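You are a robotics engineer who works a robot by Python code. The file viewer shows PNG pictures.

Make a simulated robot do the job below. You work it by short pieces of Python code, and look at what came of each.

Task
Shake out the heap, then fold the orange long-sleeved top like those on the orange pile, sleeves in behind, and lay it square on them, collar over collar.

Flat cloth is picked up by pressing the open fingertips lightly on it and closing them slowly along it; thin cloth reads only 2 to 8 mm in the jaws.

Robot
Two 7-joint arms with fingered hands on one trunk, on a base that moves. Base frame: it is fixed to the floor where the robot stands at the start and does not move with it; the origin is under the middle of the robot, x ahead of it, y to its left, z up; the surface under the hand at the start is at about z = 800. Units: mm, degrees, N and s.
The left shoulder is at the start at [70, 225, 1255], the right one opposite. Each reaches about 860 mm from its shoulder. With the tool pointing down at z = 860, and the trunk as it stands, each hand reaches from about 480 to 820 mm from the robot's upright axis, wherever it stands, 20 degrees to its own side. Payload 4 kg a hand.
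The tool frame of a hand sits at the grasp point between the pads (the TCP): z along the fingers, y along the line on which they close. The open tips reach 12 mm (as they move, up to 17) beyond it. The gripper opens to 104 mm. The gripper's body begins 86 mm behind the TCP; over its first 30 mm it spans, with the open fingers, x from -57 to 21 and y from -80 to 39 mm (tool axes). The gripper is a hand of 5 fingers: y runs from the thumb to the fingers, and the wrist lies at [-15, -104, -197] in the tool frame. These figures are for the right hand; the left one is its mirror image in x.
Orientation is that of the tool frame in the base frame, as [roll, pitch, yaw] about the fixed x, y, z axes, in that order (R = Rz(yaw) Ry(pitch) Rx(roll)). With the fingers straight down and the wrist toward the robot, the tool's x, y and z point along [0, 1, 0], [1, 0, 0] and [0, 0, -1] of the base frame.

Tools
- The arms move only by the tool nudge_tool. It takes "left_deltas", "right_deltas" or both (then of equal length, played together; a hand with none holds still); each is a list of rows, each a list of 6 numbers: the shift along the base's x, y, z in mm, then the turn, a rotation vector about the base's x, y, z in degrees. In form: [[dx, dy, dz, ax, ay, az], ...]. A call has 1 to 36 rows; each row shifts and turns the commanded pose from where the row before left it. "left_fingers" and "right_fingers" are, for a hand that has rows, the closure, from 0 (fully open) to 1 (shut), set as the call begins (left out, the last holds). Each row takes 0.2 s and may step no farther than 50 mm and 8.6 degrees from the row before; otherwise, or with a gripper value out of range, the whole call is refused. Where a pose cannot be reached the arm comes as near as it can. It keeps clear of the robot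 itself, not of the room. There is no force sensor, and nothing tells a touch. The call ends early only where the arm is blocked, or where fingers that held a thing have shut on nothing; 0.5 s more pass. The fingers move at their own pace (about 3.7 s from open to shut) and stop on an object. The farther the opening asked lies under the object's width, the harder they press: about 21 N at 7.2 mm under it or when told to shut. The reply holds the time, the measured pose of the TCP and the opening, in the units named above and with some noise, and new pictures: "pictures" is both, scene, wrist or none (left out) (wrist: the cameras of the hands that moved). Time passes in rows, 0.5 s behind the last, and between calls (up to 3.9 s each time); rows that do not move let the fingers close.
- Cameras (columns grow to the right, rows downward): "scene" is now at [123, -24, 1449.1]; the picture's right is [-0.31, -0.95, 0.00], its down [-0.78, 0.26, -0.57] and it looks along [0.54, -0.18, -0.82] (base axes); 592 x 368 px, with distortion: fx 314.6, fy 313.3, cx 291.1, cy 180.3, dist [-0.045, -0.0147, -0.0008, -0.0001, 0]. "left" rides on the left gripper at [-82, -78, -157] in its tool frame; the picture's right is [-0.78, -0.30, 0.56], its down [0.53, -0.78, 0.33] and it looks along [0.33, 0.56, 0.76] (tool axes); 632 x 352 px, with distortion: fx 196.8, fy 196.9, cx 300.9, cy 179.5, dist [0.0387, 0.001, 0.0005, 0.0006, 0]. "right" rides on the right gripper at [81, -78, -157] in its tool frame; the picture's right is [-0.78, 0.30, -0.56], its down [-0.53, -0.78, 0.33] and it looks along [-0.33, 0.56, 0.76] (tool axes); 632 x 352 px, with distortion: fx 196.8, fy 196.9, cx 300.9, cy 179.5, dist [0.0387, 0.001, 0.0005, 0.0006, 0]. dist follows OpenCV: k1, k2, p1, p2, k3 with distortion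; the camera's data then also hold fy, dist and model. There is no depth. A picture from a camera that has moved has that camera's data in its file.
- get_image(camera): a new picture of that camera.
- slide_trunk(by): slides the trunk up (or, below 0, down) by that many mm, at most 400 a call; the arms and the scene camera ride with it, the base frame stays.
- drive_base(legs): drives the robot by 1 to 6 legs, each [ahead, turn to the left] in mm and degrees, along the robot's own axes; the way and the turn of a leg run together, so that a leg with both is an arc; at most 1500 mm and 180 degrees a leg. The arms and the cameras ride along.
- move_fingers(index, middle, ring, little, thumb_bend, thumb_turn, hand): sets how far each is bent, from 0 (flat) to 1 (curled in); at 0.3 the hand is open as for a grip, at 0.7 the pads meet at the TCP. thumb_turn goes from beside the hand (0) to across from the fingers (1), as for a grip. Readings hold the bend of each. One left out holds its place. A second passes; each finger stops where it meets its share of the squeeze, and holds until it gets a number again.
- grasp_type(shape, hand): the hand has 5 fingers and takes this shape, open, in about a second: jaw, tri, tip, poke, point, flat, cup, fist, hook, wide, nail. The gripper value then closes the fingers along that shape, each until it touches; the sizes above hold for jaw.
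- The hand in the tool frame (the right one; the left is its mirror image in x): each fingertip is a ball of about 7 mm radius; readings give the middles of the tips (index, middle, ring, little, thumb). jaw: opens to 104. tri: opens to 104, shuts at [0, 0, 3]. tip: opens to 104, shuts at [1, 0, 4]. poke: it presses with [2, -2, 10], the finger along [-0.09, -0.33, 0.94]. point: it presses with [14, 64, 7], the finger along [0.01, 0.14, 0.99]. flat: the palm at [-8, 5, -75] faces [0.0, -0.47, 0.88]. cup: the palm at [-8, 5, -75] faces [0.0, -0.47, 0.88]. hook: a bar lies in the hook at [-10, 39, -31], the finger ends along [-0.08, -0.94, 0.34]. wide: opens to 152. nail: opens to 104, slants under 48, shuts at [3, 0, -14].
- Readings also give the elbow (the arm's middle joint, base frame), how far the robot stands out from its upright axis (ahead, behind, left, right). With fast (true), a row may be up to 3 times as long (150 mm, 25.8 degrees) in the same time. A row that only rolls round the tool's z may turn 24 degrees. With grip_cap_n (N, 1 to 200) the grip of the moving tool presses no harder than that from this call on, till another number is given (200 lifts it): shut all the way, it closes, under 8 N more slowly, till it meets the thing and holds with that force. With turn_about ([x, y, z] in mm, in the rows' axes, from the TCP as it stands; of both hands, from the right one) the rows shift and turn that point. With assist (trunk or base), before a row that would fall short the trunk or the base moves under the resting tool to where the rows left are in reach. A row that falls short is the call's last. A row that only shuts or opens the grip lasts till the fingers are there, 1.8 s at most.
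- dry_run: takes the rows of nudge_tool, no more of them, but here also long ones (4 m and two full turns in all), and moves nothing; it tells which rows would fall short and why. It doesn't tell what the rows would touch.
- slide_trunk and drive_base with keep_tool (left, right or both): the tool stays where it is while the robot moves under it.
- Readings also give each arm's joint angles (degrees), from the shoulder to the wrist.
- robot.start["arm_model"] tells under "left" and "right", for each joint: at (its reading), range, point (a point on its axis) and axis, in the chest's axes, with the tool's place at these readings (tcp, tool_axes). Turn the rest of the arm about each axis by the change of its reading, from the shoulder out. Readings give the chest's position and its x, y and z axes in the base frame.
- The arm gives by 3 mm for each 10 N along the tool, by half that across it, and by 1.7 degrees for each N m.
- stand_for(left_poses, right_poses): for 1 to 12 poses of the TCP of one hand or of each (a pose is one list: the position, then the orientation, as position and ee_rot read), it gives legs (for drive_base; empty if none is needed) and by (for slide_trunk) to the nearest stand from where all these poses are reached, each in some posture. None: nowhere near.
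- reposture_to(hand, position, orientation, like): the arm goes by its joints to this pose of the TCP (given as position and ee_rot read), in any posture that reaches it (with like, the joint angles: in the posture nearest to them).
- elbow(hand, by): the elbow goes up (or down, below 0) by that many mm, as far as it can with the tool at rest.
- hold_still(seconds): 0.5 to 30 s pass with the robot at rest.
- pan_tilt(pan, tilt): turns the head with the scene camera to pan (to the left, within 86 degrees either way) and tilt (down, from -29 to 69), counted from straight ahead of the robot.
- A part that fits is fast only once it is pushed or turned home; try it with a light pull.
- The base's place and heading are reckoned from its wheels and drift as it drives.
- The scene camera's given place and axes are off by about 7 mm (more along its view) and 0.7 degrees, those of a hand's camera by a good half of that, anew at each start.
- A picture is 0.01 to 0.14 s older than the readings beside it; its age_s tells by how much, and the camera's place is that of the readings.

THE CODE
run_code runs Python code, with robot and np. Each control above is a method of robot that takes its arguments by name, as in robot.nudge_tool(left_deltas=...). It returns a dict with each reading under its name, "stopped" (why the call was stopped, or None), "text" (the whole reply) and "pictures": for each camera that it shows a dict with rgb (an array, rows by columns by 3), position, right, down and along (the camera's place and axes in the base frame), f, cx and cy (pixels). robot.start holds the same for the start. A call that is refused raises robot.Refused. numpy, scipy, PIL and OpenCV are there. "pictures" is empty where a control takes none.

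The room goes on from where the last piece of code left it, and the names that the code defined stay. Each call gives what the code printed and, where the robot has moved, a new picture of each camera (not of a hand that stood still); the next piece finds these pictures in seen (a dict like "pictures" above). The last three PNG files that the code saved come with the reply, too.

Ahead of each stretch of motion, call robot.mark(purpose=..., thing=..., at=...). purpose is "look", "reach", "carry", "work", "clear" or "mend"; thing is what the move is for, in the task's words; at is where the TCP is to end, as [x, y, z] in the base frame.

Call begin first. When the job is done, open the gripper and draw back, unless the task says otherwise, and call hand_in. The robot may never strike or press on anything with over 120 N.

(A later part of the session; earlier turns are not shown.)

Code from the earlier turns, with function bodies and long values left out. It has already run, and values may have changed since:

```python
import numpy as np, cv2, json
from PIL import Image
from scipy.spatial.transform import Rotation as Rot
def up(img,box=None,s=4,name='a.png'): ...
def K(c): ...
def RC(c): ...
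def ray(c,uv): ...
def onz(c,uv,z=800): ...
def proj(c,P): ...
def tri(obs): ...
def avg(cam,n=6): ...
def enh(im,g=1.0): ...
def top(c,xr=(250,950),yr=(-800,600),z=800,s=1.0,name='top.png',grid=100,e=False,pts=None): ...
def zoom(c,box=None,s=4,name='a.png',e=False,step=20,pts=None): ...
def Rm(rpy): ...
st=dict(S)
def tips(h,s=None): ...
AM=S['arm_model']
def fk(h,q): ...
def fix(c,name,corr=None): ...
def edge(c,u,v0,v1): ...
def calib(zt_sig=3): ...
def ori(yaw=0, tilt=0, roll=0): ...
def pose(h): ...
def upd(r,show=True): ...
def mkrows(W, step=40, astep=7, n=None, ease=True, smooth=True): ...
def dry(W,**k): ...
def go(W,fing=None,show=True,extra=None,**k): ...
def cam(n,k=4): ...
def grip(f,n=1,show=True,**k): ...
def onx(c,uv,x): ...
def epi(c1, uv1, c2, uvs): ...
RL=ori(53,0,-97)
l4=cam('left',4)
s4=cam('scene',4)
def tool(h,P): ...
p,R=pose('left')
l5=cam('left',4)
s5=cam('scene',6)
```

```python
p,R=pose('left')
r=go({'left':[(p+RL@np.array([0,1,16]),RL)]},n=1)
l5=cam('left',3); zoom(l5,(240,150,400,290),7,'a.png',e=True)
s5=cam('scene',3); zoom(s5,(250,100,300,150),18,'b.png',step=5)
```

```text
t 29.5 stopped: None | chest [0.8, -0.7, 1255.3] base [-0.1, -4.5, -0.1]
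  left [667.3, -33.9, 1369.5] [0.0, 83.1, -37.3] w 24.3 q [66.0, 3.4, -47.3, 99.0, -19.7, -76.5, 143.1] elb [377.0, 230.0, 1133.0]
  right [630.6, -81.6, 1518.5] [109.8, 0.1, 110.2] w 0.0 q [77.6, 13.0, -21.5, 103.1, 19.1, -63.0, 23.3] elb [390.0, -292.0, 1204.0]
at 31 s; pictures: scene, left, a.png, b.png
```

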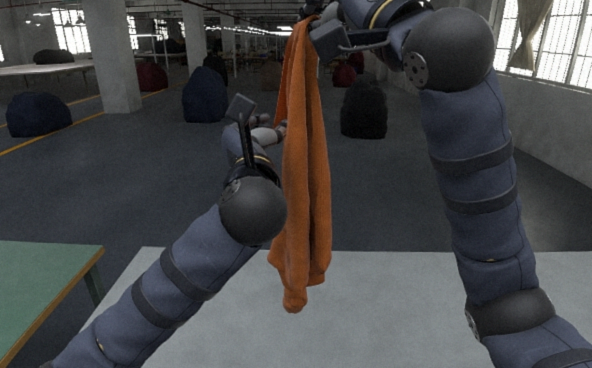

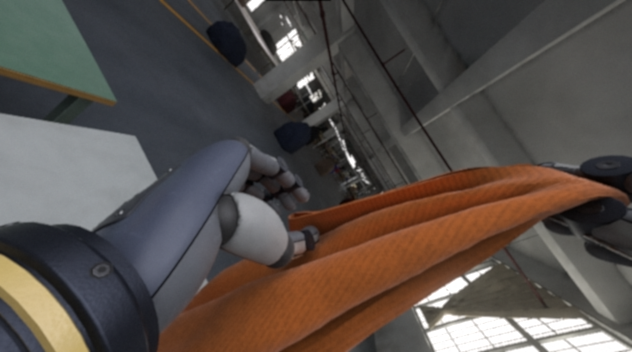

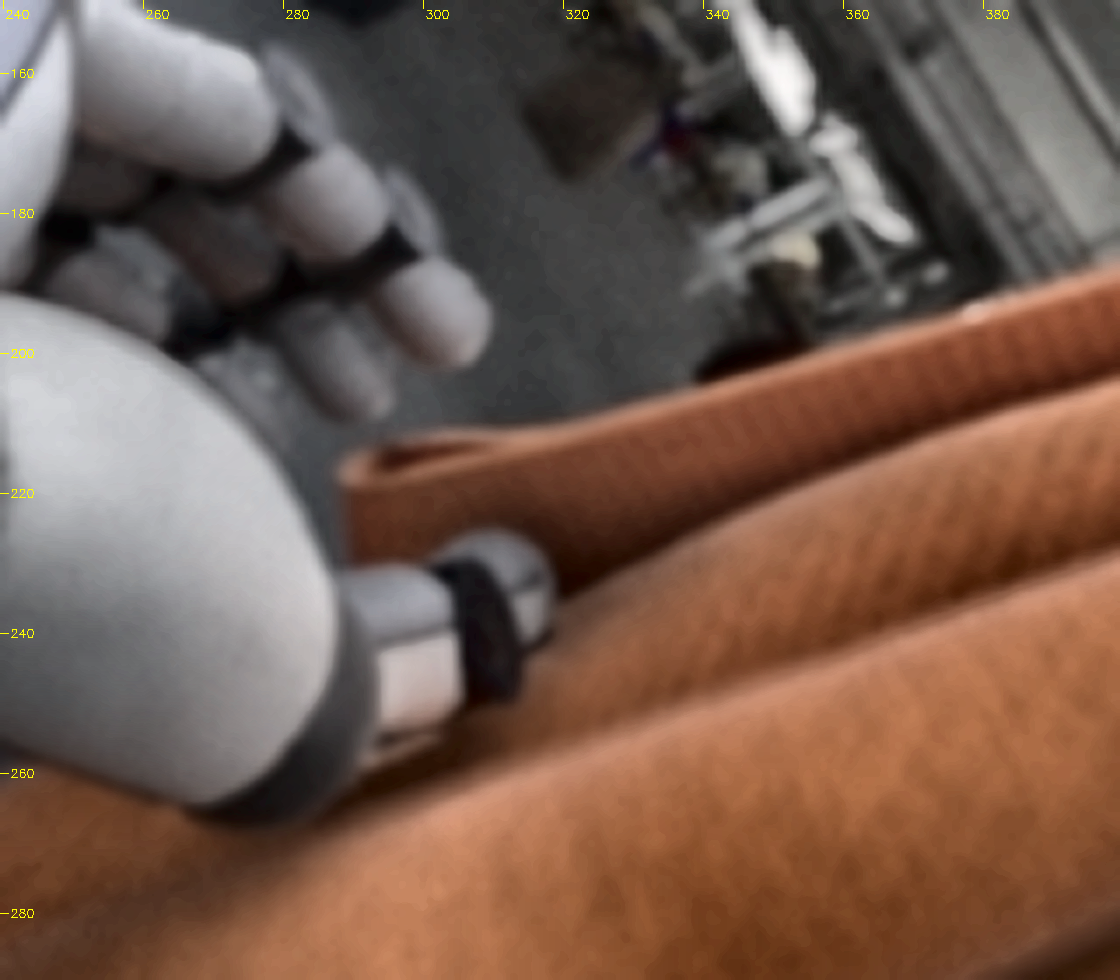

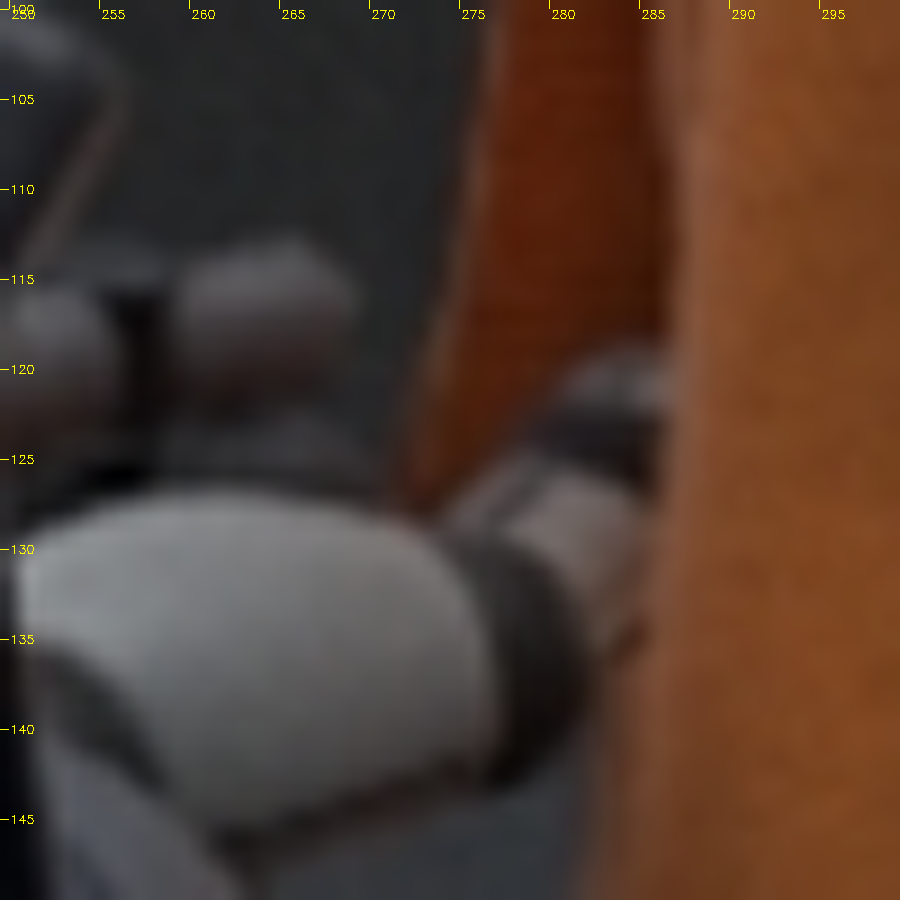

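```python
p,R=pose('left'); th=tips('left')[4]
Rz=Rot.from_euler('z',-25,degrees=True).as_matrix(); RL2=Rz@RL
r=go({'left':[(th+Rz@(p-th)+RL2@np.array([0,3,0]),RL2)]})
l5=cam('left',3); zoom(l5,(240,150,400,290),7,'a.png',e=True)
s5=cam('scene',3); zoom(s5,(250,100,300,150),18,'b.png',step=5,pts=tips('left'))
```

```text
t 35.0 stopped: None | chest [0.5, -0.1, 1255.3] base [-0.1, -4.5, -0.1]
  left [676.6, -36.9, 1369.4] [-0.8, 82.6, -62.5] w 24.3 q [66.1, 14.8, -43.5, 97.8, 8.9, -49.3, 135.2] elb [371.0, 296.0, 1138.0]
  right [630.2, -80.7, 1518.7] [109.8, 0.1, 110.2] w 0.0 q [77.6, 13.0, -21.5, 103.1, 19.1, -63.0, 23.3] elb [390.0, -292.0, 1204.0]
at 36 s; pictures: scene, left, a.png, b.png
```

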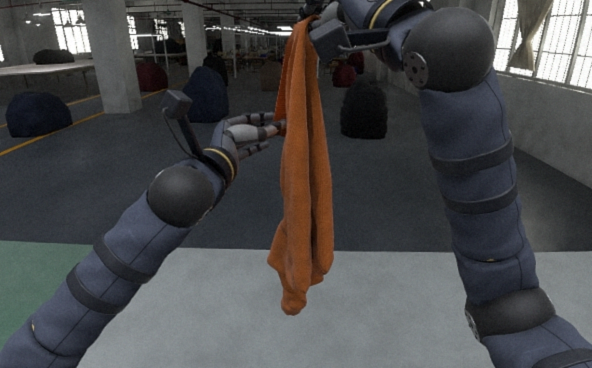

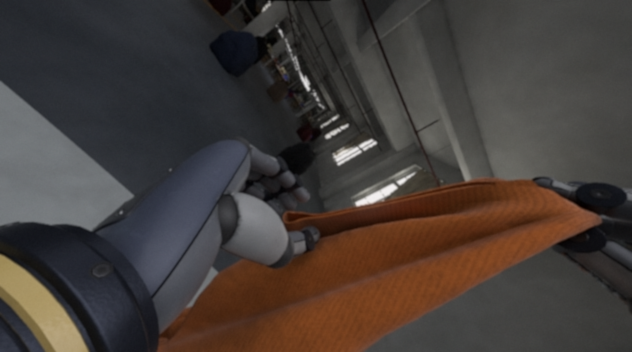

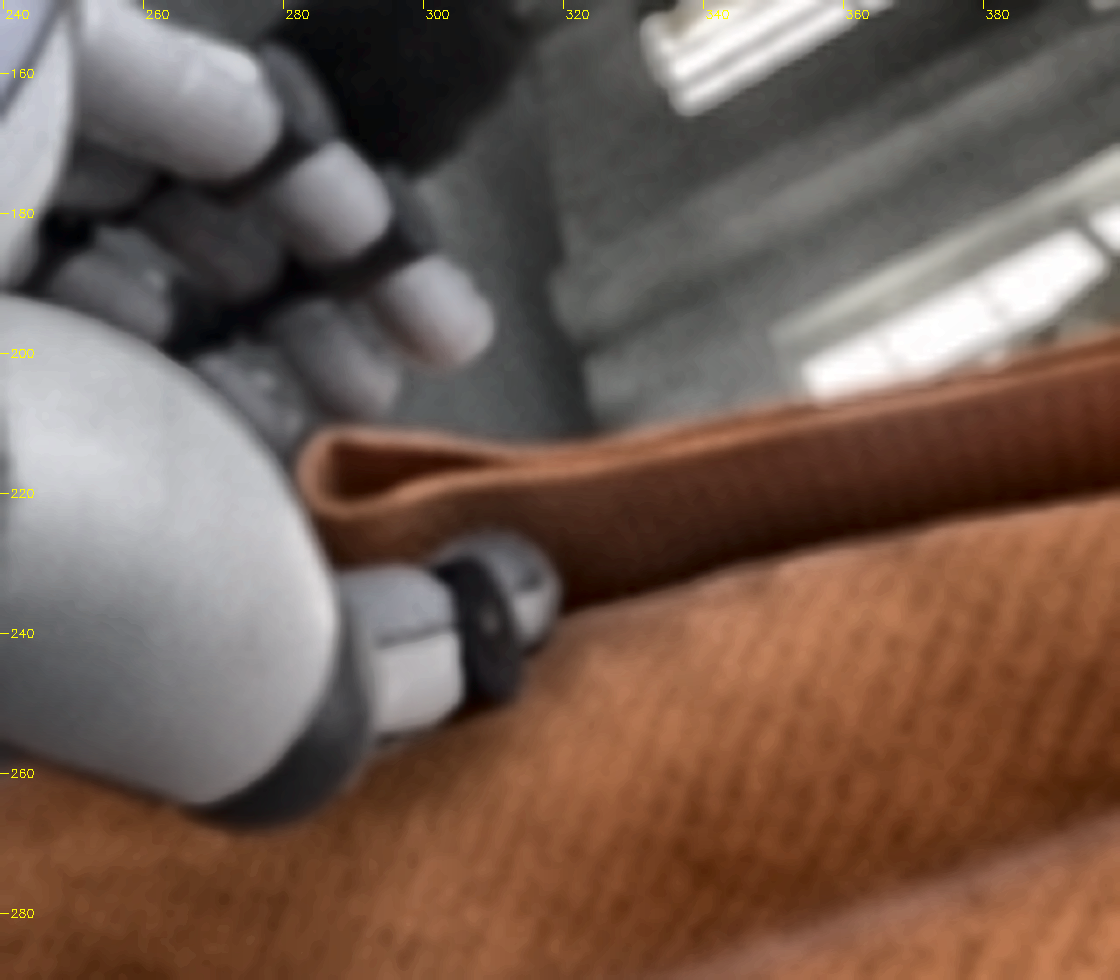

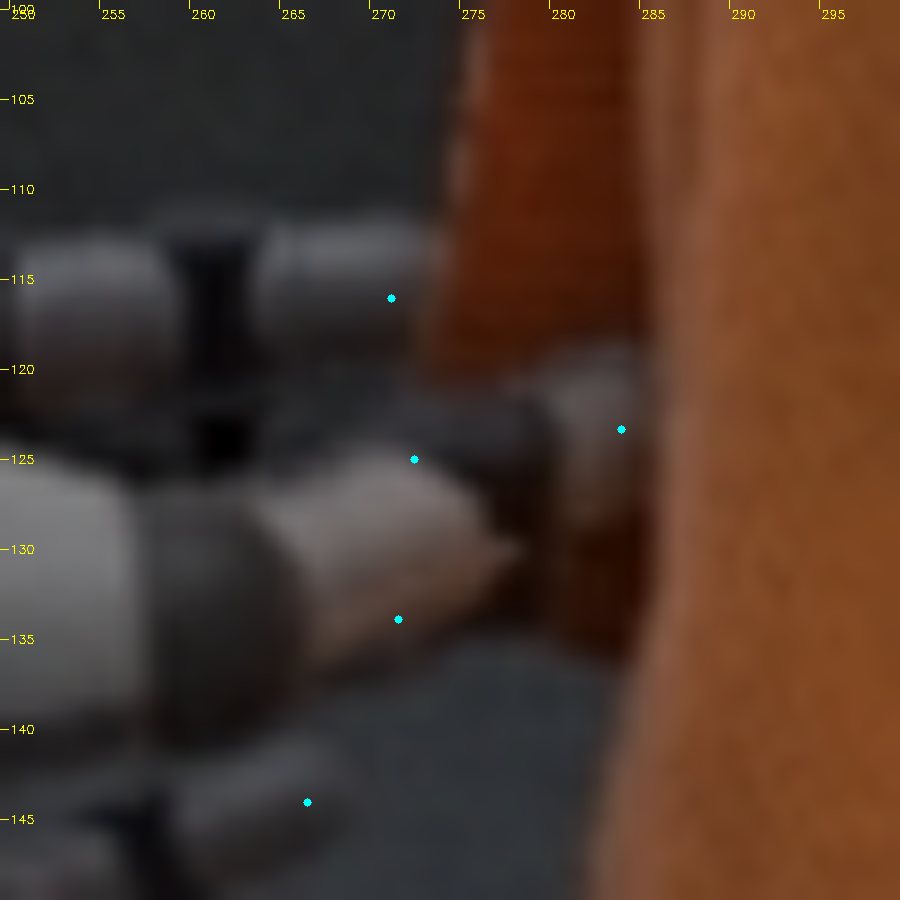

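```python
r=grip({'left':1.0}); print(st['left_fingertips'])
l5=cam('left',3); zoom(l5,(240,150,400,290),7,'a.png',e=True)
s5=cam('scene',3); zoom(s5,(250,100,300,150),18,'b.png',step=5,pts=tips('left'))
```

```text
t 37.5 stopped: None | chest [0.4, 0.0, 1255.3] base [-0.1, -4.5, -0.1]
  left [676.8, -36.3, 1369.4] [-0.8, 82.6, -62.5] w 0.0 q [66.1, 14.9, -43.5, 97.7, 9.0, -49.3, 135.1] elb [371.0, 296.0, 1138.0]
  right [630.1, -80.6, 1518.8] [109.8, 0.1, 110.1] w 0.0 q [77.6, 13.0, -21.5, 103.1, 19.1, -63.0, 23.3] elb [390.0, -292.0, 1204.0]
[[-6.6, 3.8, 4.7], [11.2, 2.0, 5.0], [27.3, -1.2, 1.1], [43.2, 1.5, -11.7], [0.1, -8.8, 4.2]]
at 39 s; pictures: scene, left, a.png, b.png
```

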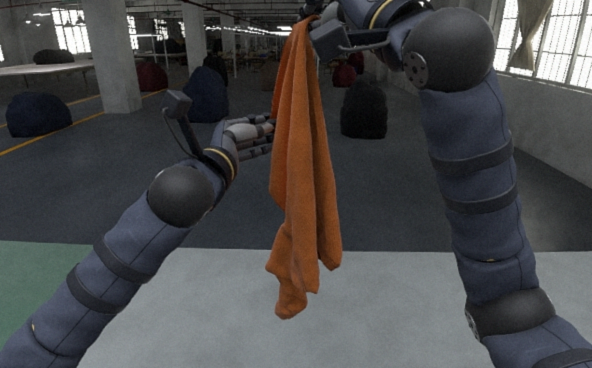

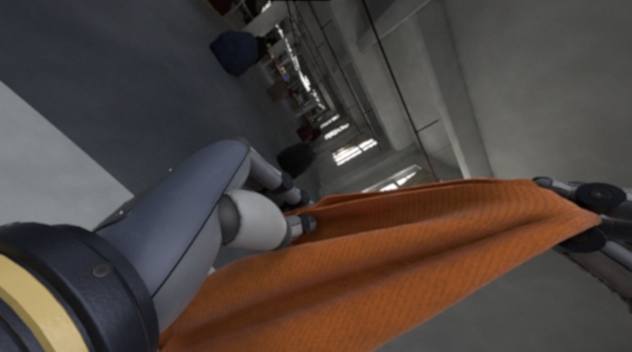

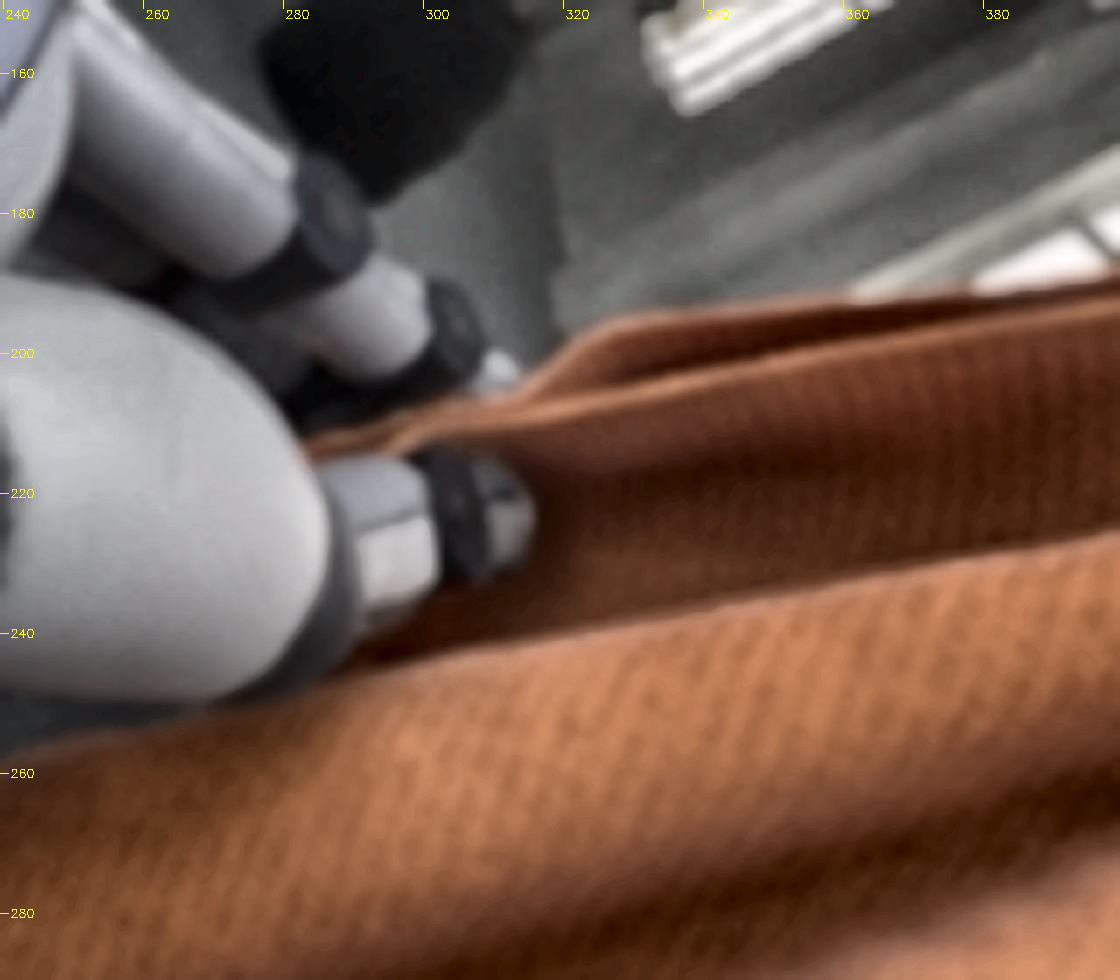

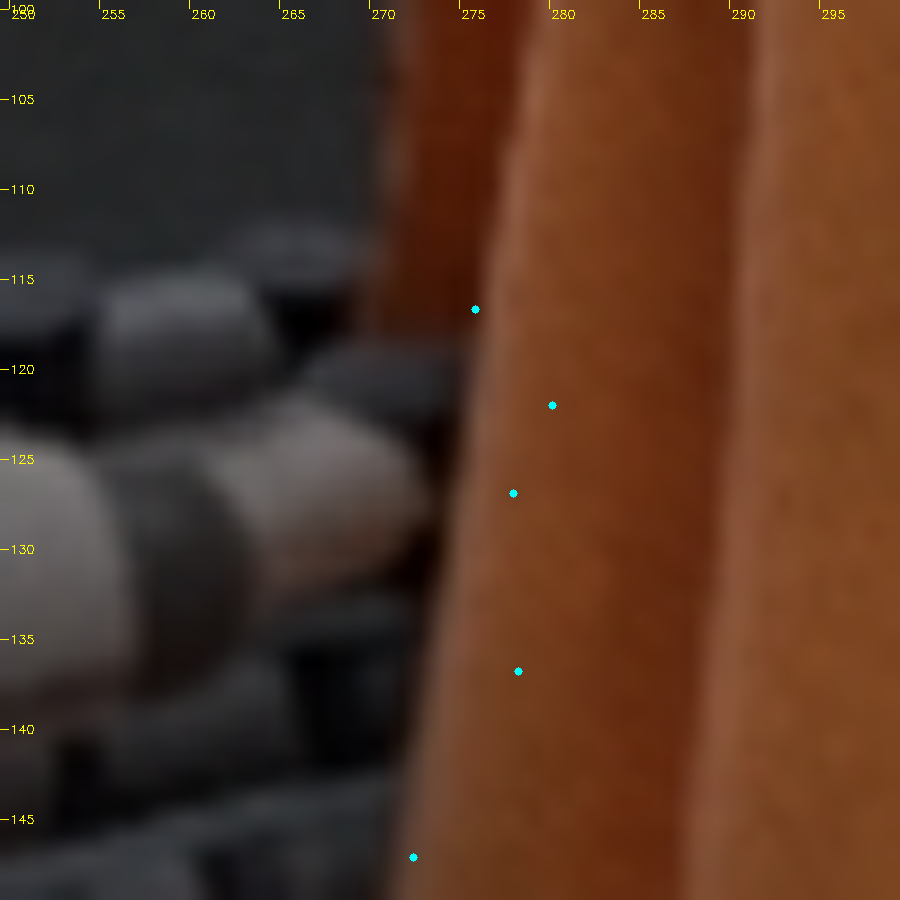

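```python
def campos(h,p,R): return np.array(p)+R@np.array([-82 if h=='left' else 81,-78,-157])
W={'left':[((670,20,1410),ori(10,25,-65)),((650,75,1510),ori(-15,45,-30))],'right':[((640,-90,1515),ori(18,60,10)),((650,-110,1510),ori(15,45,30))]}
for a,b in zip(W['left'],W['right']): print(np.linalg.norm(np.subtract(a[0],b[0])),np.linalg.norm(campos('left',*a)-campos('right',*b)),a[1][:,2].round(2),b[1][:,2].round(2))
r=dry(W,step=30)
if 'every row' in r['text']:
    robot.mark(purpose='work',thing='spread the orange top between both hands',at=[650,75,1510])
    r=go(W,step=30)
    s6=cam('scene',6); zoom(s6,(170,0,430,368),3,'a.png',e=True)
```

```text
155.0 216.08176580026364 [ 0.33 -0.86 -0.38] [ 0.76  0.43 -0.49]
185.0 293.5314776642745 [ 0.46 -0.64 -0.61] [ 0.46  0.64 -0.61]
13 rows: every row is in reach
left fingertips at the last pose, as now bent (base frame): [[650.0, 65.0, 1513.0], [659.0, 80.0, 1506.0], [665.0, 95.0, 1500.0], [670.0, 114.0, 1504.0], [645.0, 73.0, 1502.0]]
right fingertips at the last pose, as now bent (base frame): [[652.0, -101.0, 1513.0], [660.0, -115.0, 1506.0], [665.0, -129.0, 1500.0], [670.0, -149.0, 1504.0], [647.0, -109.0, 1502.0]]
t 42.6 stopped: None | chest [0.6, -0.0, 1254.7] base [-0.1, -4.5, -0.1]
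  left [649.6, 74.1, 1509.8] [131.3, 20.4, 52.7] w 0.0 q [109.4, 35.8, -64.1, 78.9, 84.0, -44.3, 33.8] elb [329.0, 404.0, 1355.0]
  right [650.1, -109.2, 1510.0] [130.9, -20.5, 127.2] w 0.0 q [87.8, 14.9, -12.0, 78.7, 54.9, -75.5, 17.0] elb [390.0, -306.0, 1262.0]
at 44 s; pictures: scene, right, left, a.png
```

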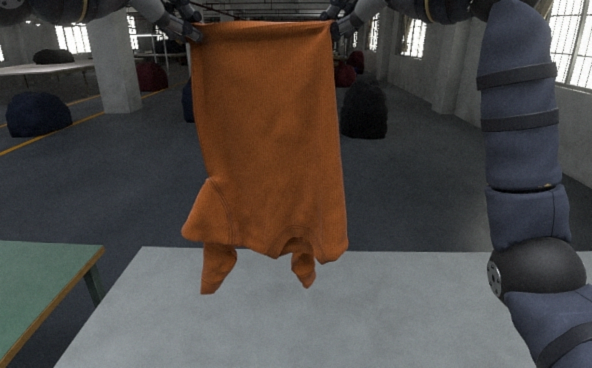

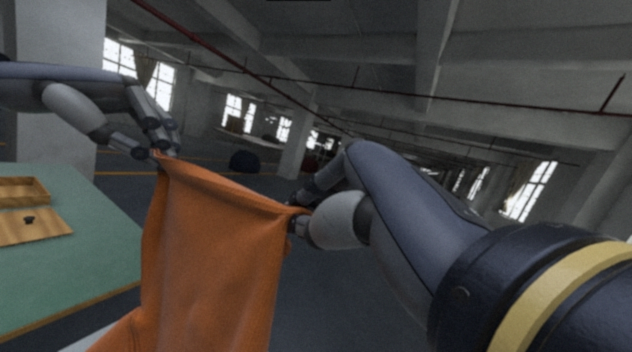

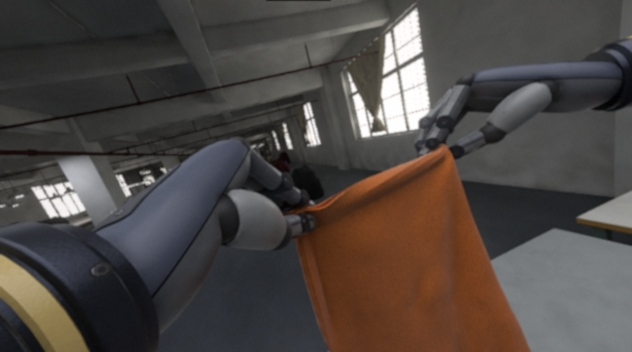

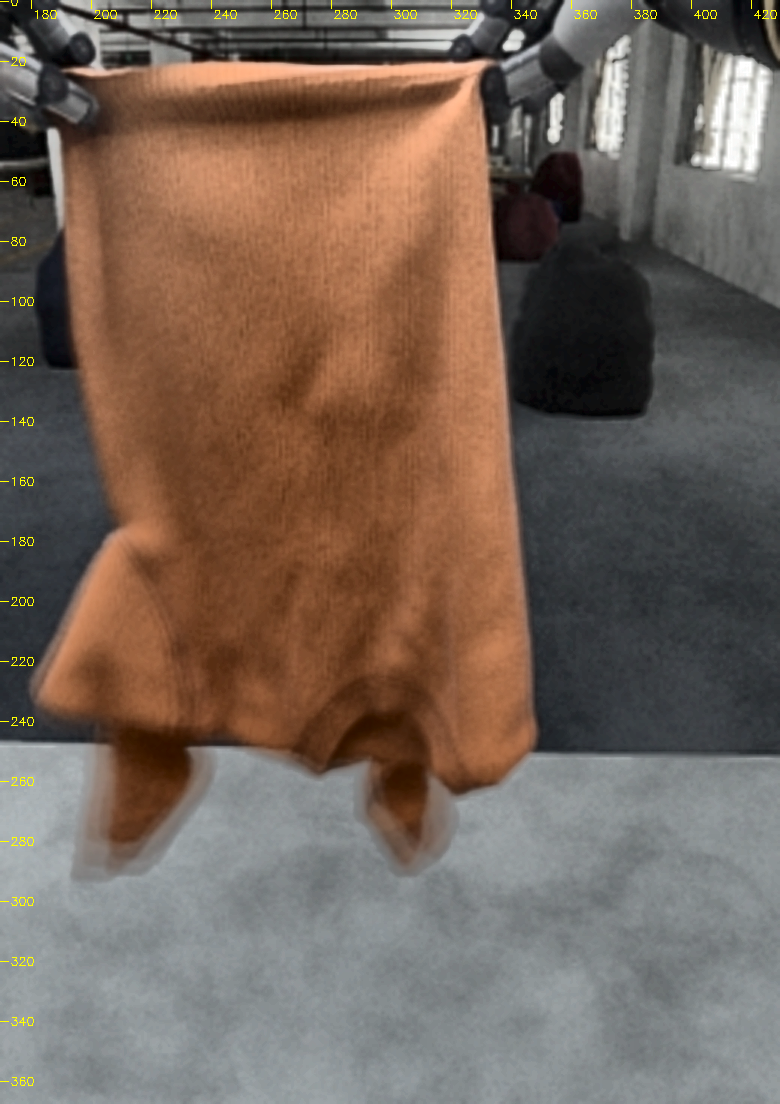

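```python
s6=cam('scene',6); r6=cam('right',4); l6=cam('left',4)
def front(c,x=650,yr=(-300,250),zr=(850,1560),s=1.5,name='f.png'):
    ys=np.arange(yr[1],yr[0],-1/s); zs=np.arange(zr[1],zr[0],-1/s); Z,Y=np.meshgrid(zs,ys,indexing='ij')
    uv=proj(c,np.c_[np.full(Y.size,x),Y.ravel(),Z.ravel()]).astype(np.float32)
    im=enh(cv2.remap(c['rgb'],uv[:,0].reshape(Y.shape),uv[:,1].reshape(Y.shape),cv2.INTER_CUBIC)); ov=im.copy()
    for z in range(zr[0]//50*50+50,zr[1],50):
        r=int((zr[1]-z)*s); cv2.line(ov,(0,r),(im.shape[1],r),(0,255,255),1); cv2.putText(im,str(z),(2,r-2),0,.45,(255,255,0),1)
    for y in range(yr[0]//50*50+50,yr[1],50):
        q=int((yr[1]-y)*s); cv2.line(ov,(q,0),(q,im.shape[0]),(0,255,255),1); cv2.putText(im,str(y),(q+2,12),0,.45,(255,255,0),1)
    Image.fromarray(cv2.addWeighted(ov,.25,im,.75,0)).save(name)
front(s6,655); zoom(s6,(170,150,360,310),6,'a.png',e=True,step=10)
zoom(r6,(60,110,360,352),4,'b.png',e=True)
```

```text
at 49 s; pictures: f.png, a.png, b.png
```

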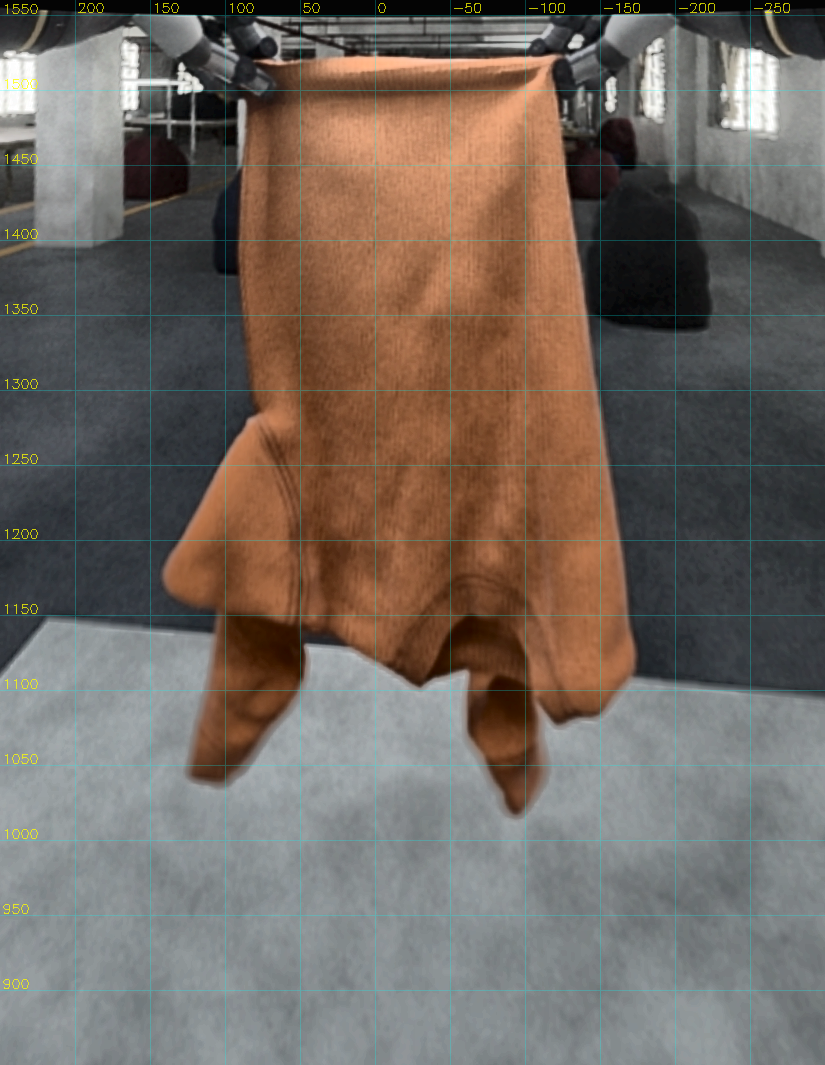

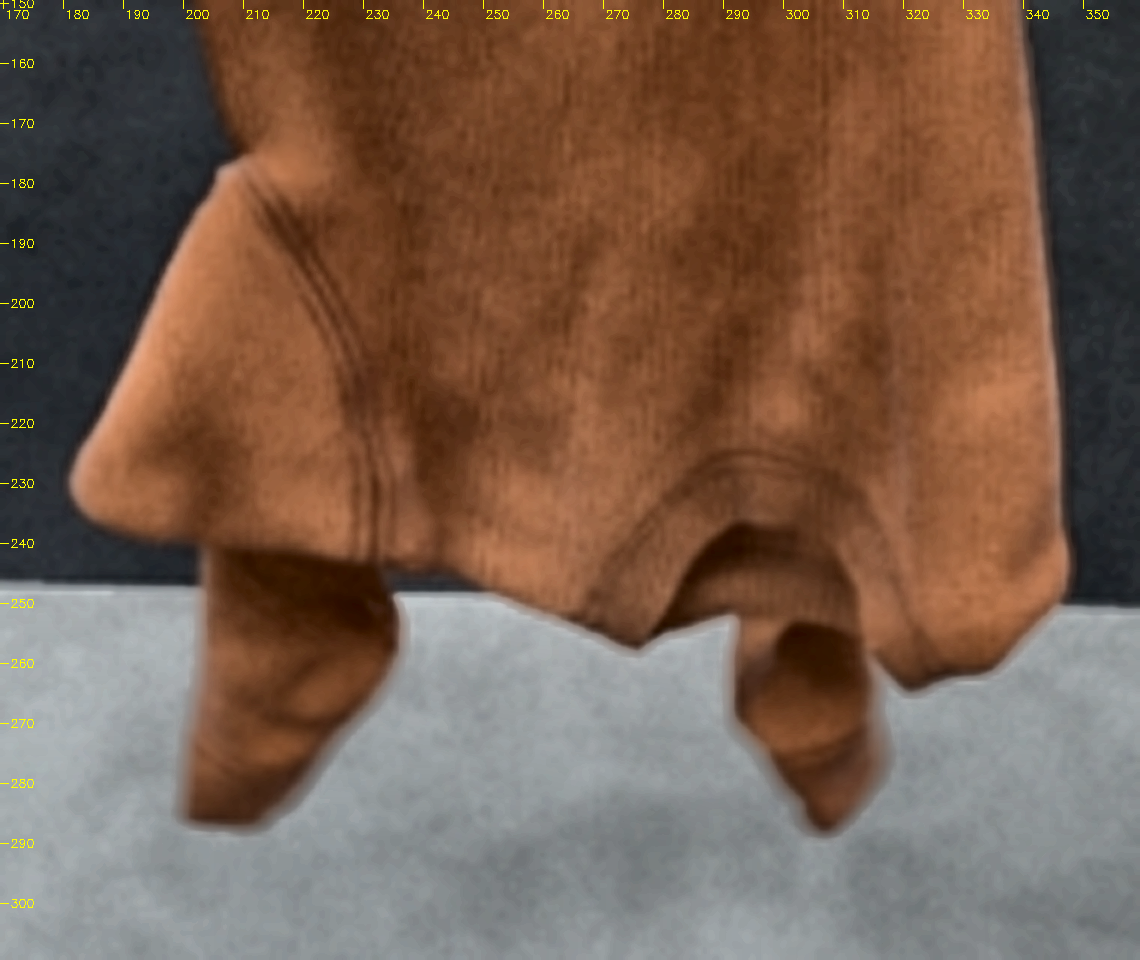

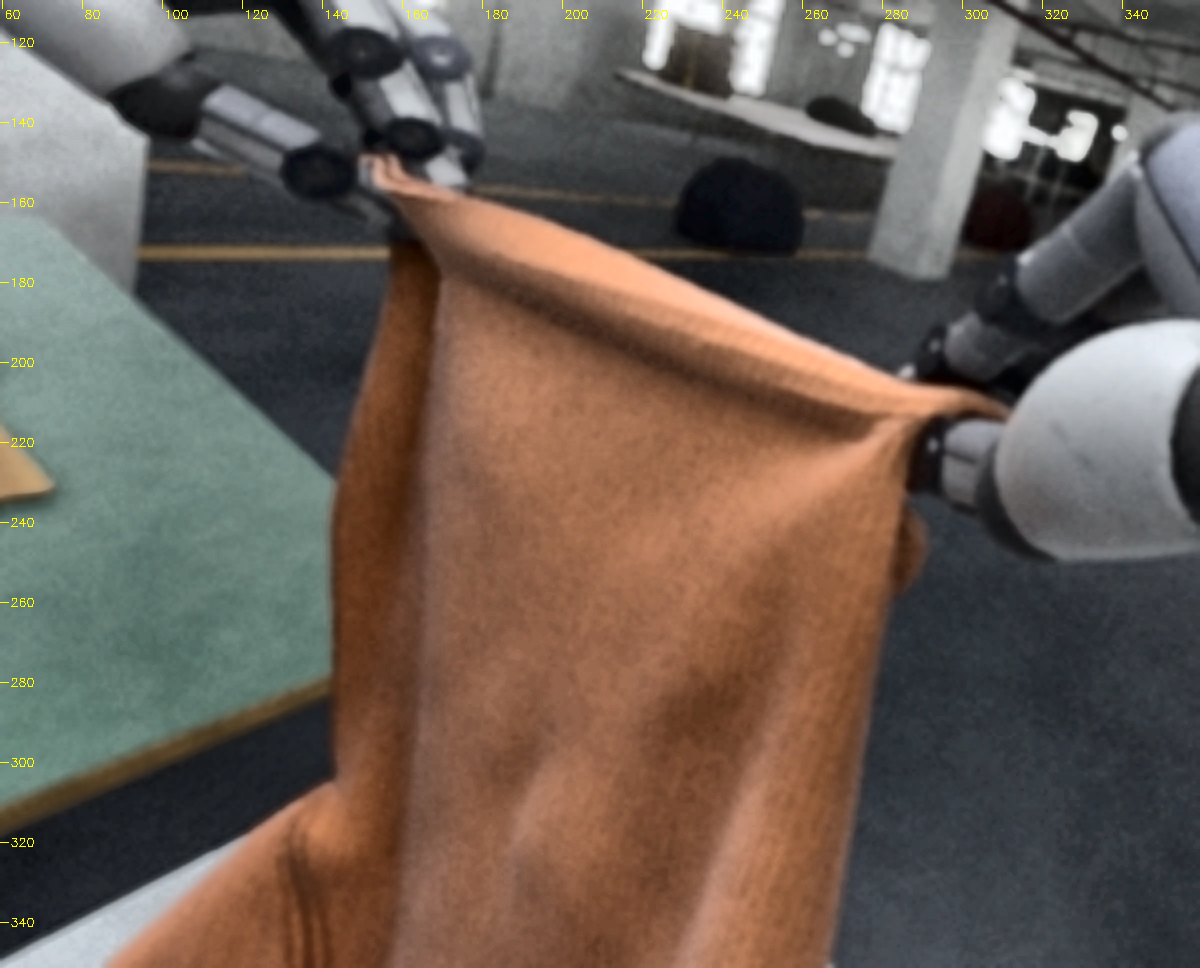

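```python
AX={h:np.array([np.array(a)/np.linalg.norm(a) for a in AM[h]['axis']]) for h in AM}; PT={h:np.array(AM[h]['point']) for h in AM}
LIM={h:np.array(AM[h]['range']) for h in AM}
def rod(a,t):
    k=np.array([[0,-a[2],a[1]],[a[2],0,-a[0]],[-a[1],a[0],0]]); return np.eye(3)+np.sin(t)*k+(1-np.cos(t))*k@k
def fk2(h,q):
    R=np.eye(3);t=np.zeros(3);ps=[];ax=[]; dq=np.radians(np.array(q)-AM[h]['at'])
    for i in range(7):
        p=PT[h][i]; ps.append(R@p+t); ax.append(R@AX[h][i]); Ri=rod(AX[h][i],dq[i]); t=R@(p-Ri@p)+t; R=R@Ri
    return R@np.array(AM[h]['tcp'])+t,R@np.array(AM[h]['tool_axes']).T,np.array(ps),np.array(ax)
def tochest(p,R,base):
    bx,by,H,cz=base; Rb=rod(np.array([0,0,1.]),np.radians(H)); return Rb.T@(np.array(p,float)-[bx,by,cz]),Rb.T@R
def ik(h,p,R,base=(0,0,0,1255),q0=None,mar=4,it=60):
    p,R=tochest(p,R,base); best=None
    seeds=[q0] if q0 is not None else []
    seeds+=[[25,45,-15,110,35,-80,30],[60,35,-60,100,40,-60,70],[40,60,-40,70,60,-30,-20],[40,15,-40,90,-20,-60,120]]
    for q in seeds:
        q=np.array(q,float)
        for i in range(it):
            pp,RR,ps,ax=fk2(h,q); e=np.r_[p-pp,200*Rot.from_matrix(R@RR.T).as_rotvec()]; n=np.linalg.norm(e)
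            if n<1: break
            J=np.r_[np.cross(ax,pp-ps).T,200*ax.T]
            for _ in range(2):
                d=J.T@np.linalg.solve(J@J.T+100*np.eye(6),e*min(1,120/n))
                lock=((q<=LIM[h][:,0]+mar+1e-6)&(d<0))|((q>=LIM[h][:,1]-mar-1e-6)&(d>0)); J=J*~lock
            q=np.clip(q+np.degrees(d),LIM[h][:,0]+mar,LIM[h][:,1]-mar)
        if best is None or n<best[0]: best=(n,q,ps)
        if n<1: break
    return best
import time; t=time.time()
for cz in (1255,1150):
  for tilt in (0,30):
    print('chest',cz,'tilt',tilt,' right hand: x range by y (rows) and yaw (-60,-30,0,30,60,90)')
    for y in (200,0,-200):
        s=''
        for yaw in (-60,-30,0,30,60,90):
            ok=[x for x in range(340,941,50) if ik('right',(x,y,812),ori(yaw,tilt),(0,0,0,cz),it=25)[0]<2]
            s+=' %9s'%(('%d-%d'%(ok[0],ok[-1])) if ok else '-')
        print(y,s)
print(time.time()-t)
```

```text
chest 1255 tilt 0  right hand: x range by y (rows) and yaw (-60,-30,0,30,60,90)
200          -         -   340-490   340-590   340-590   340-540
0    340-590   340-690   340-690   340-690   340-690   340-590
-200    340-690   340-740   340-740   340-740   340-690   340-640
chest 1255 tilt 30  right hand: x range by y (rows) and yaw (-60,-30,0,30,60,90)
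200          -         -   340-540   340-640   340-640   340-540
0    540-540   340-690   340-740   340-740   340-690   340-590
-200    340-690   340-740   340-790   340-740   340-640   340-540
chest 1150 tilt 0  right hand: x range by y (rows) and yaw (-60,-30,0,30,60,90)
200          -         -   340-590   340-640   340-590   340-540
0    440-640   340-690   340-740   340-740   340-690   340-640
-200    340-740   390-790   390-790   390-740   340-690   340-640
chest 1150 tilt 30  right hand: x range by y (rows) and yaw (-60,-30,0,30,60,90)
200          -         -   340-590   340-690   340-690   340-590
0          -   340-740   340-790   340-790   340-740   340-640
-200    340-740   340-790   390-840   340-790   340-690   340-590
12.712355852127075
at 49 s; pictures: none, as the robot has not moved
```

```python
SPH=np.array([[-10,0,-5,18],[-18,22,-40,34],[-18,12,-85,42],[-15,-25,-110,48],[0,-35,-50,24],[-15,-70,-152,44],[-15,-104,-197,56],[88,-85,-170,32],[45,-100,-185,20]],float)
def spheres(h,p,R,ps=None,base=None):
    s=SPH.copy()
    if h=='left': s[:,0]*=-1
    c=np.array(p,float)+s[:,:3]@R.T; r=s[:,3]
    if ps is not None:
        Rb=rod(np.array([0,0,1.]),np.radians(base[2])); w=ps@Rb.T+[base[0],base[1],base[3]]
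        c=np.r_[c,[w[5]+(w[3]-w[5])*f for f in (.25,.5,.75,1)]]; r=np.r_[r,[52,55,58,62]]
    return c,r
def gap(A,B): return (np.linalg.norm(A[0][:,None]-B[0][None],axis=2)-A[1][:,None]-B[1][None]).min()
def d2(a): return np.array([np.cos(np.radians(a)),np.sin(np.radians(a)),0])
def feas(h,p,R,base,mar=6):
    n,q,ps=ik(h,p,R,base,it=25,mar=mar); return (n<2),q,ps
t=time.time()
for th,hem in [(-45,(500,170)),(-60,(520,190)),(-75,(560,200))]:
  for H in (0,15,30):
    base=(40,0,H,1200); c=np.array([*hem,830.]); out={}
    for h,off,sg in (('left',130,-1),('right',-55,1)):
        p=c+off*d2(th+90); out[h]=[]
        for dl in (0,15,30,45):
            for tilt,roll in ((15,20),(15,50),(40,20),(40,50)):
                R=ori(th+dl,tilt,sg*roll); ok,q,ps=feas(h,p,R,base)
                if ok: out[h].append((dl,tilt,roll))
            if out[h]: break
    print(th,hem,H,out)
print(time.time()-t)
```

```text
-45 (500, 170) 0 {'left': [(0, 15, 20), (0, 15, 50), (0, 40, 20)], 'right': [(0, 15, 20), (0, 15, 50), (0, 40, 50)]}
-45 (500, 170) 15 {'left': [(0, 15, 20), (0, 40, 20)], 'right': [(0, 15, 20), (0, 15, 50), (0, 40, 20), (0, 40, 50)]}
-45 (500, 170) 30 {'left': [(0, 15, 20)], 'right': [(0, 15, 20), (0, 15, 50), (0, 40, 20), (0, 40, 50)]}
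-60 (520, 190) 0 {'left': [(0, 15, 20), (0, 40, 20)], 'right': [(0, 15, 50)]}
-60 (520, 190) 15 {'left': [(15, 15, 20), (15, 40, 20)], 'right': [(0, 15, 50), (0, 40, 50)]}
-60 (520, 190) 30 {'left': [(30, 15, 20), (30, 40, 20)], 'right': [(0, 15, 50), (0, 40, 50)]}
-75 (560, 200) 0 {'left': [(15, 15, 20)], 'right': [(30, 15, 50), (30, 40, 50)]}
-75 (560, 200) 15 {'left': [(45, 15, 20), (45, 40, 20)], 'right': [(15, 15, 50), (15, 40, 50)]}
-75 (560, 200) 30 {'left': [], 'right': [(0, 15, 50)]}
2.4834704399108887
at 49 s; pictures: none, as the robot has not moved
```

```python
def opts(h,p,th,base,cands):
    sg=-1 if h=='left' else 1; o=[]
    for dl,tilt,roll in cands:
        if feas(h,p,ori(th+dl,tilt,sg*roll),base)[0]: o.append((dl,tilt,roll))
    return o
C=[(dl,t_,r_) for dl in (0,15) for t_,r_ in ((20,20),(20,50),(45,30))]
for th,hem,base in [(-55,(470,200),(0,0,0,1255)),(-55,(470,200),(80,0,0,1255)),(-55,(470,200),(80,0,0,1180)),(-50,(450,170),(80,0,-5,1200)),(-60,(480,210),(80,0,0,1200))]:
    print(th,hem,base)
    for s,hh in ((500,590),(480,420),(270,200),(0,28)):
        c=np.array([*hem,800.+hh])+s*d2(th)
        print('  ',s,hh,{h:opts(h,c+off*d2(th+90),th,base,C) for h,off in (('left',128),('right',-53))})
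```

```text
-55 (470, 200) (0, 0, 0, 1255)
   500 590 {'left': [], 'right': [(0, 20, 20), (0, 20, 50), (0, 45, 30), (15, 20, 20), (15, 20, 50), (15, 45, 30)]}
   480 420 {'left': [], 'right': [(0, 20, 20), (0, 20, 50), (0, 45, 30), (15, 20, 20), (15, 20, 50), (15, 45, 30)]}
   270 200 {'left': [(15, 20, 20), (15, 45, 30)], 'right': [(0, 20, 20), (0, 20, 50), (0, 45, 30), (15, 20, 20), (15, 20, 50), (15, 45, 30)]}
   0 28 {'left': [(0, 20, 20), (15, 20, 20), (15, 45, 30)], 'right': [(0, 20, 50), (15, 20, 50)]}
-55 (470, 200) (80, 0, 0, 1255)
   500 590 {'left': [], 'right': [(0, 20, 20), (0, 20, 50), (0, 45, 30), (15, 20, 20), (15, 20, 50), (15, 45, 30)]}
   480 420 {'left': [(15, 45, 30)], 'right': [(0, 20, 20), (0, 20, 50), (0, 45, 30), (15, 20, 20), (15, 20, 50), (15, 45, 30)]}
   270 200 {'left': [(0, 20, 20), (0, 45, 30), (15, 20, 20), (15, 20, 50), (15, 45, 30)], 'right': [(0, 20, 20), (0, 20, 50), (0, 45, 30), (15, 20, 20), (15, 20, 50), (15, 45, 30)]}
   0 28 {'left': [(0, 20, 20), (0, 45, 30), (15, 20, 20), (15, 20, 50), (15, 45, 30)], 'right': [(0, 20, 50), (15, 20, 50)]}
-55 (470, 200) (80, 0, 0, 1180)
   500 590 {'left': [], 'right': [(0, 20, 20), (0, 20, 50), (0, 45, 30), (15, 20, 20), (15, 20, 50), (15, 45, 30)]}
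   480 420 {'left': [], 'right': [(0, 20, 20), (0, 20, 50), (0, 45, 30), (15, 20, 20), (15, 20, 50), (15, 45, 30)]}
   270 200 {'left': [(0, 20, 20), (0, 20, 50), (0, 45, 30), (15, 20, 20), (15, 20, 50), (15, 45, 30)], 'right': [(0, 20, 50), (0, 45, 30), (15, 20, 20), (15, 20, 50), (15, 45, 30)]}
   0 28 {'left': [(0, 20, 20), (0, 20, 50), (0, 45, 30), (15, 20, 20), (15, 20, 50), (15, 45, 30)], 'right': [(0, 20, 50), (15, 20, 50)]}
-50 (450, 170) (80, 0, -5, 1200)
   500 590 {'left': [], 'right': [(0, 20, 20), (0, 20, 50), (0, 45, 30), (15, 20, 20), (15, 20, 50), (15, 45, 30)]}
   480 420 {'left': [(15, 45, 30)], 'right': [(0, 20, 20), (0, 20, 50), (0, 45, 30), (15, 20, 20), (15, 20, 50), (15, 45, 30)]}
   270 200 {'left': [(0, 20, 20), (0, 20, 50), (0, 45, 30), (15, 20, 20), (15, 20, 50), (15, 45, 30)], 'right': [(0, 20, 20), (0, 20, 50), (0, 45, 30), (15, 20, 20), (15, 20, 50), (15, 45, 30)]}
   0 28 {'left': [(0, 20, 20), (0, 20, 50), (0, 45, 30), (15, 20, 20), (15, 20, 50), (15, 45, 30)], 'right': [(0, 20, 50), (15, 20, 20), (15, 20, 50), (15, 45, 30)]}
-60 (480, 210) (80, 0, 0, 1200)
   500 590 {'left': [], 'right': [(0, 20, 20), (0, 20, 50), (0, 45, 30), (15, 20, 20), (15, 20, 50), (15, 45, 30)]}
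   480 420 {'left': [], 'right': [(0, 20, 20), (0, 20, 50), (0, 45, 30), (15, 20, 20), (15, 20, 50), (15, 45, 30)]}
   270 200 {'left': [(0, 20, 20), (0, 45, 30), (15, 20, 20), (15, 20, 50), (15, 45, 30)], 'right': [(0, 20, 50), (0, 45, 30), (15, 20, 20), (15, 20, 50), (15, 45, 30)]}
   0 28 {'left': [(0, 20, 20), (0, 20, 50), (0, 45, 30), (15, 20, 20), (15, 20, 50), (15, 45, 30)], 'right': [(15, 20, 50)]}
at 49 s; pictures: none, as the robot has not moved
```

```python
def curbase():
    return (st['chest position'][0],st['chest position'][1],np.degrees(np.arctan2(st['chest axes'][0][1],st['chest axes'][0][0])),st['chest position'][2])
def emu(W,base,lead=None):
    cb=curbase(); Rb=rod(np.array([0,0,1.]),np.radians(cb[2])); a={}
    for h,w in W.items():
        p,R=pose(h); rows=[]
        ww=[]
        for P,Q in w:
            pc,Rc=tochest(P,Q,base); ww.append((Rb@pc+[cb[0],cb[1],cb[3]],Rb@Rc))
        for P,Q in (lead or {}).get(h,[])+ww:
            rows.append(list(P-p)+list(np.degrees(Rot.from_matrix(Q@R.T).as_rotvec()))); p,R=np.array(P,float),Q
        a[h+'_deltas']=[[float(x) for x in r] for r in rows]
    t=robot.dry_run(**a)['text']; return '\n'.join(l for l in t.split('\n') if 'fingertips' not in l)
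def laypath(th,hem,spec):
    W={'left':[],'right':[]}
    for s,hh,dth,lo,ro in spec:
        c=np.array([*hem,800.+hh])+s*d2(th)+37*d2(th+90)
        W['left'].append((c+91*d2(th+dth+90),ori(th+dth+lo[0],lo[1],lo[2]))); W['right'].append((c-91*d2(th+dth+90),ori(th+dth+ro[0],ro[1],ro[2])))
    return W
spec=[(515,600,10,(5,45,-20),(10,45,40)),(465,420,5,(10,45,-15),(10,40,40)),(300,220,0,(10,40,-15),(10,35,45)),(130,70,0,(5,35,-20),(12,30,50)),(0,30,0,(0,35,-20),(15,30,50))]
for th,hem,base in [(-55,(490,200),(100,0,0,1255)),(-55,(490,200),(100,0,-5,1220)),(-55,(500,190),(120,0,0,1230))]:
    W=laypath(th,hem,spec); print(th,hem,base)
    for a,b in zip(W['left'],W['right']):
        fl=feas('left',*a,base); fr=feas('right',*b,base)
        print(a[0].round(0),b[0].round(0),fl[0],fr[0],round(gap(spheres('left',*a,fl[2],base),spheres('right',*b,fr[2],base))),fl[1].round(0),fr[1].round(0))
    print(emu(W,base))
```

```text
-55 (490, 200) (100, 0, 0, 1255)
[ 880. -136. 1400.] [ 751. -265. 1400.] False True 151 [ 111.  -13. -135.    8.   26.   39.  132.] [ 64.  30. -14. 110.  16. -79.  50.]
[ 857. -101. 1220.] [ 717. -218. 1220.] True True 118 [ 70.  -1. -32.  53.  71. -40. -23.] [ 36.  24. -18. 126.  -7. -77.  62.]
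[ 767.   28. 1020.] [ 618.  -77. 1020.] True True 134 [ 43.  22. -35.  77.  91. -40. -40.] [ -1.   4. -36. 124. -56. -59.  84.]
[669. 167. 870.] [520.  63. 870.] True True 167 [ 30.  39. -39.  69. 128. -51. -75.] [ -24.  -13.  -39.   97. -106.  -40.  128.]
[595. 273. 830.] [446. 169. 830.] True True 144 [ 17.  42. -22.  62. 126. -72. -86.] [ -21.  -17.  -53.   76. -115.  -57.  141.]
left hand would fall short: row 1 (row 1: the arm is stretched; short by 28.0 mm and 2.0 degrees; another posture of the arm reaches the last pose; with assist the robot looks for a place from which the rows are in reach)
right hand would fall short: row 5 (row 5: the arm would meet the robot's body; short by 4.0 mm and 0.0 degrees; the last pose is in reach with the trunk moved by -50.0 mm; with assist the robot looks for a place from which the rows are in reach)
-55 (490, 200) (100, 0, -5, 1220)
[ 880. -136. 1400.] [ 751. -265. 1400.] False True 151 [111.  -6. -95.   8. 157. -42. -39.] [ 73.  23. -19. 102.  16. -78.  49.]
[ 857. -101. 1220.] [ 717. -218. 1220.] True True 118 [ 70.   5. -28.  61.  64. -45. -15.] [ 45.  20. -23. 121.  -4. -79.  61.]
[ 767.   28. 1020.] [ 618.  -77. 1020.] True True 134 [ 40.  28. -28.  85.  85. -42. -30.] [  7.   4. -42. 125. -50. -66.  80.]
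[669. 167. 870.] [520.  63. 870.] True True 167 [ 22.  46. -29.  80. 125. -49. -69.] [-20. -11. -47. 101. -95. -43. 117.]
[595. 273. 830.] [446. 169. 830.] True True 124 [  5.  41.  -0.  73. 117. -76. -77.] [ -20.  -16.  -60.   82. -109.  -57.  133.]
left hand would fall short: row 1 (row 1: the arm is stretched; short by 16.0 mm and 1.0 degrees; another posture of the arm reaches the last pose; with assist the robot looks for a place from which the rows are in reach)
right hand would fall short: row 5 (row 5: the arm would meet the robot's body; short by 10.0 mm and 0.0 degrees; the last pose is in reach with the trunk moved by -700.0 mm; with assist the robot looks for a place from which the rows are in reach)
-55 (500, 190) (120, 0, 0, 1230)
[ 890. -146. 1400.] [ 761. -275. 1400.] False True 151 [107. -14. -43.   8. 104. -41. -36.] [ 68.  31. -14. 109.  19. -81.  49.]
[ 867. -111. 1220.] [ 727. -228. 1220.] True True 118 [ 71.  -2. -31.  56.  66. -42. -17.] [ 39.  27. -17. 128.  -2. -81.  62.]
[ 777.   18. 1020.] [ 628.  -87. 1020.] True True 134 [ 43.  22. -33.  82.  85. -41. -32.] [  1.   7. -37. 129. -53. -65.  81.]
[679. 157. 870.] [530.  53. 870.] True True 167 [ 27.  40. -36.  77. 123. -49. -68.] [ -25.  -10.  -42.  104. -100.  -42.  121.]
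[605. 263. 830.] [456. 159. 830.] True True 158 [ 13.  44. -19.  72. 125. -69. -81.] [ -24.  -15.  -54.   84. -114.  -56.  136.]
left hand would fall short: row 1 (row 1: the arm is stretched; short by 30.0 mm and 2.0 degrees; another posture of the arm reaches the last pose; with assist the robot looks for a place from which the rows are in reach)
at 49 s; pictures: scene
```

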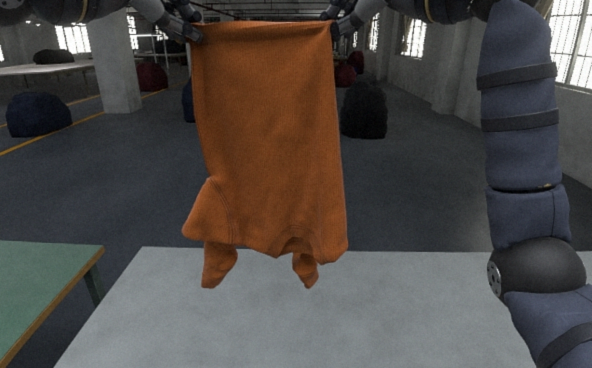

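```python
robot.mark(purpose='work',thing='shake out the orange top',at=[650,70,1510])
Z=[0]*6
seq=[[10,0,45],[0,0,0],[40,0,-100],[0,0,0],[-40,0,100],[0,0,0],[40,0,-100],[0,0,0],[-40,0,100],[0,0,0],[40,0,-100],[0,0,0],[-25,0,28],[-25,0,27]]
L=[s+[0,0,0] for s in seq]; Rr=[list(x) for x in L]; L=[list(x) for x in L]; L[0][1]=-4; Rr[0][1]=4
d=robot.dry_run(left_deltas=L,right_deltas=Rr)['text']; print(d[:200])
if 'every row' in d:
    r=upd(robot.nudge_tool(left_deltas=L,right_deltas=Rr,fast=True))
```

```text
every row is in reach
left fingertips at the last pose, as now bent (base frame): [[650.0, 61.0, 1513.0], [659.0, 76.0, 1506.0], [665.0, 91.0, 1500.0], [670.0, 110.0, 1504.0], [645.0, 69.0, 1503.0]]
r
t 52.2 stopped: None | chest [-6.1, -0.1, 1255.0] base [-1.4, -1.6, -0.2]
  left [638.5, 71.1, 1515.2] [131.0, 20.3, 53.0] w 0.0 q [109.1, 35.4, -63.3, 79.3, 82.1, -45.0, 35.3] elb [330.0, 402.0, 1355.0]
  right [639.3, -105.7, 1515.4] [130.5, -20.1, 127.1] w 0.0 q [87.9, 14.6, -12.3, 79.0, 54.3, -75.5, 17.5] elb [390.0, -304.0, 1263.0]
at 52 s; pictures: scene, right, left
```

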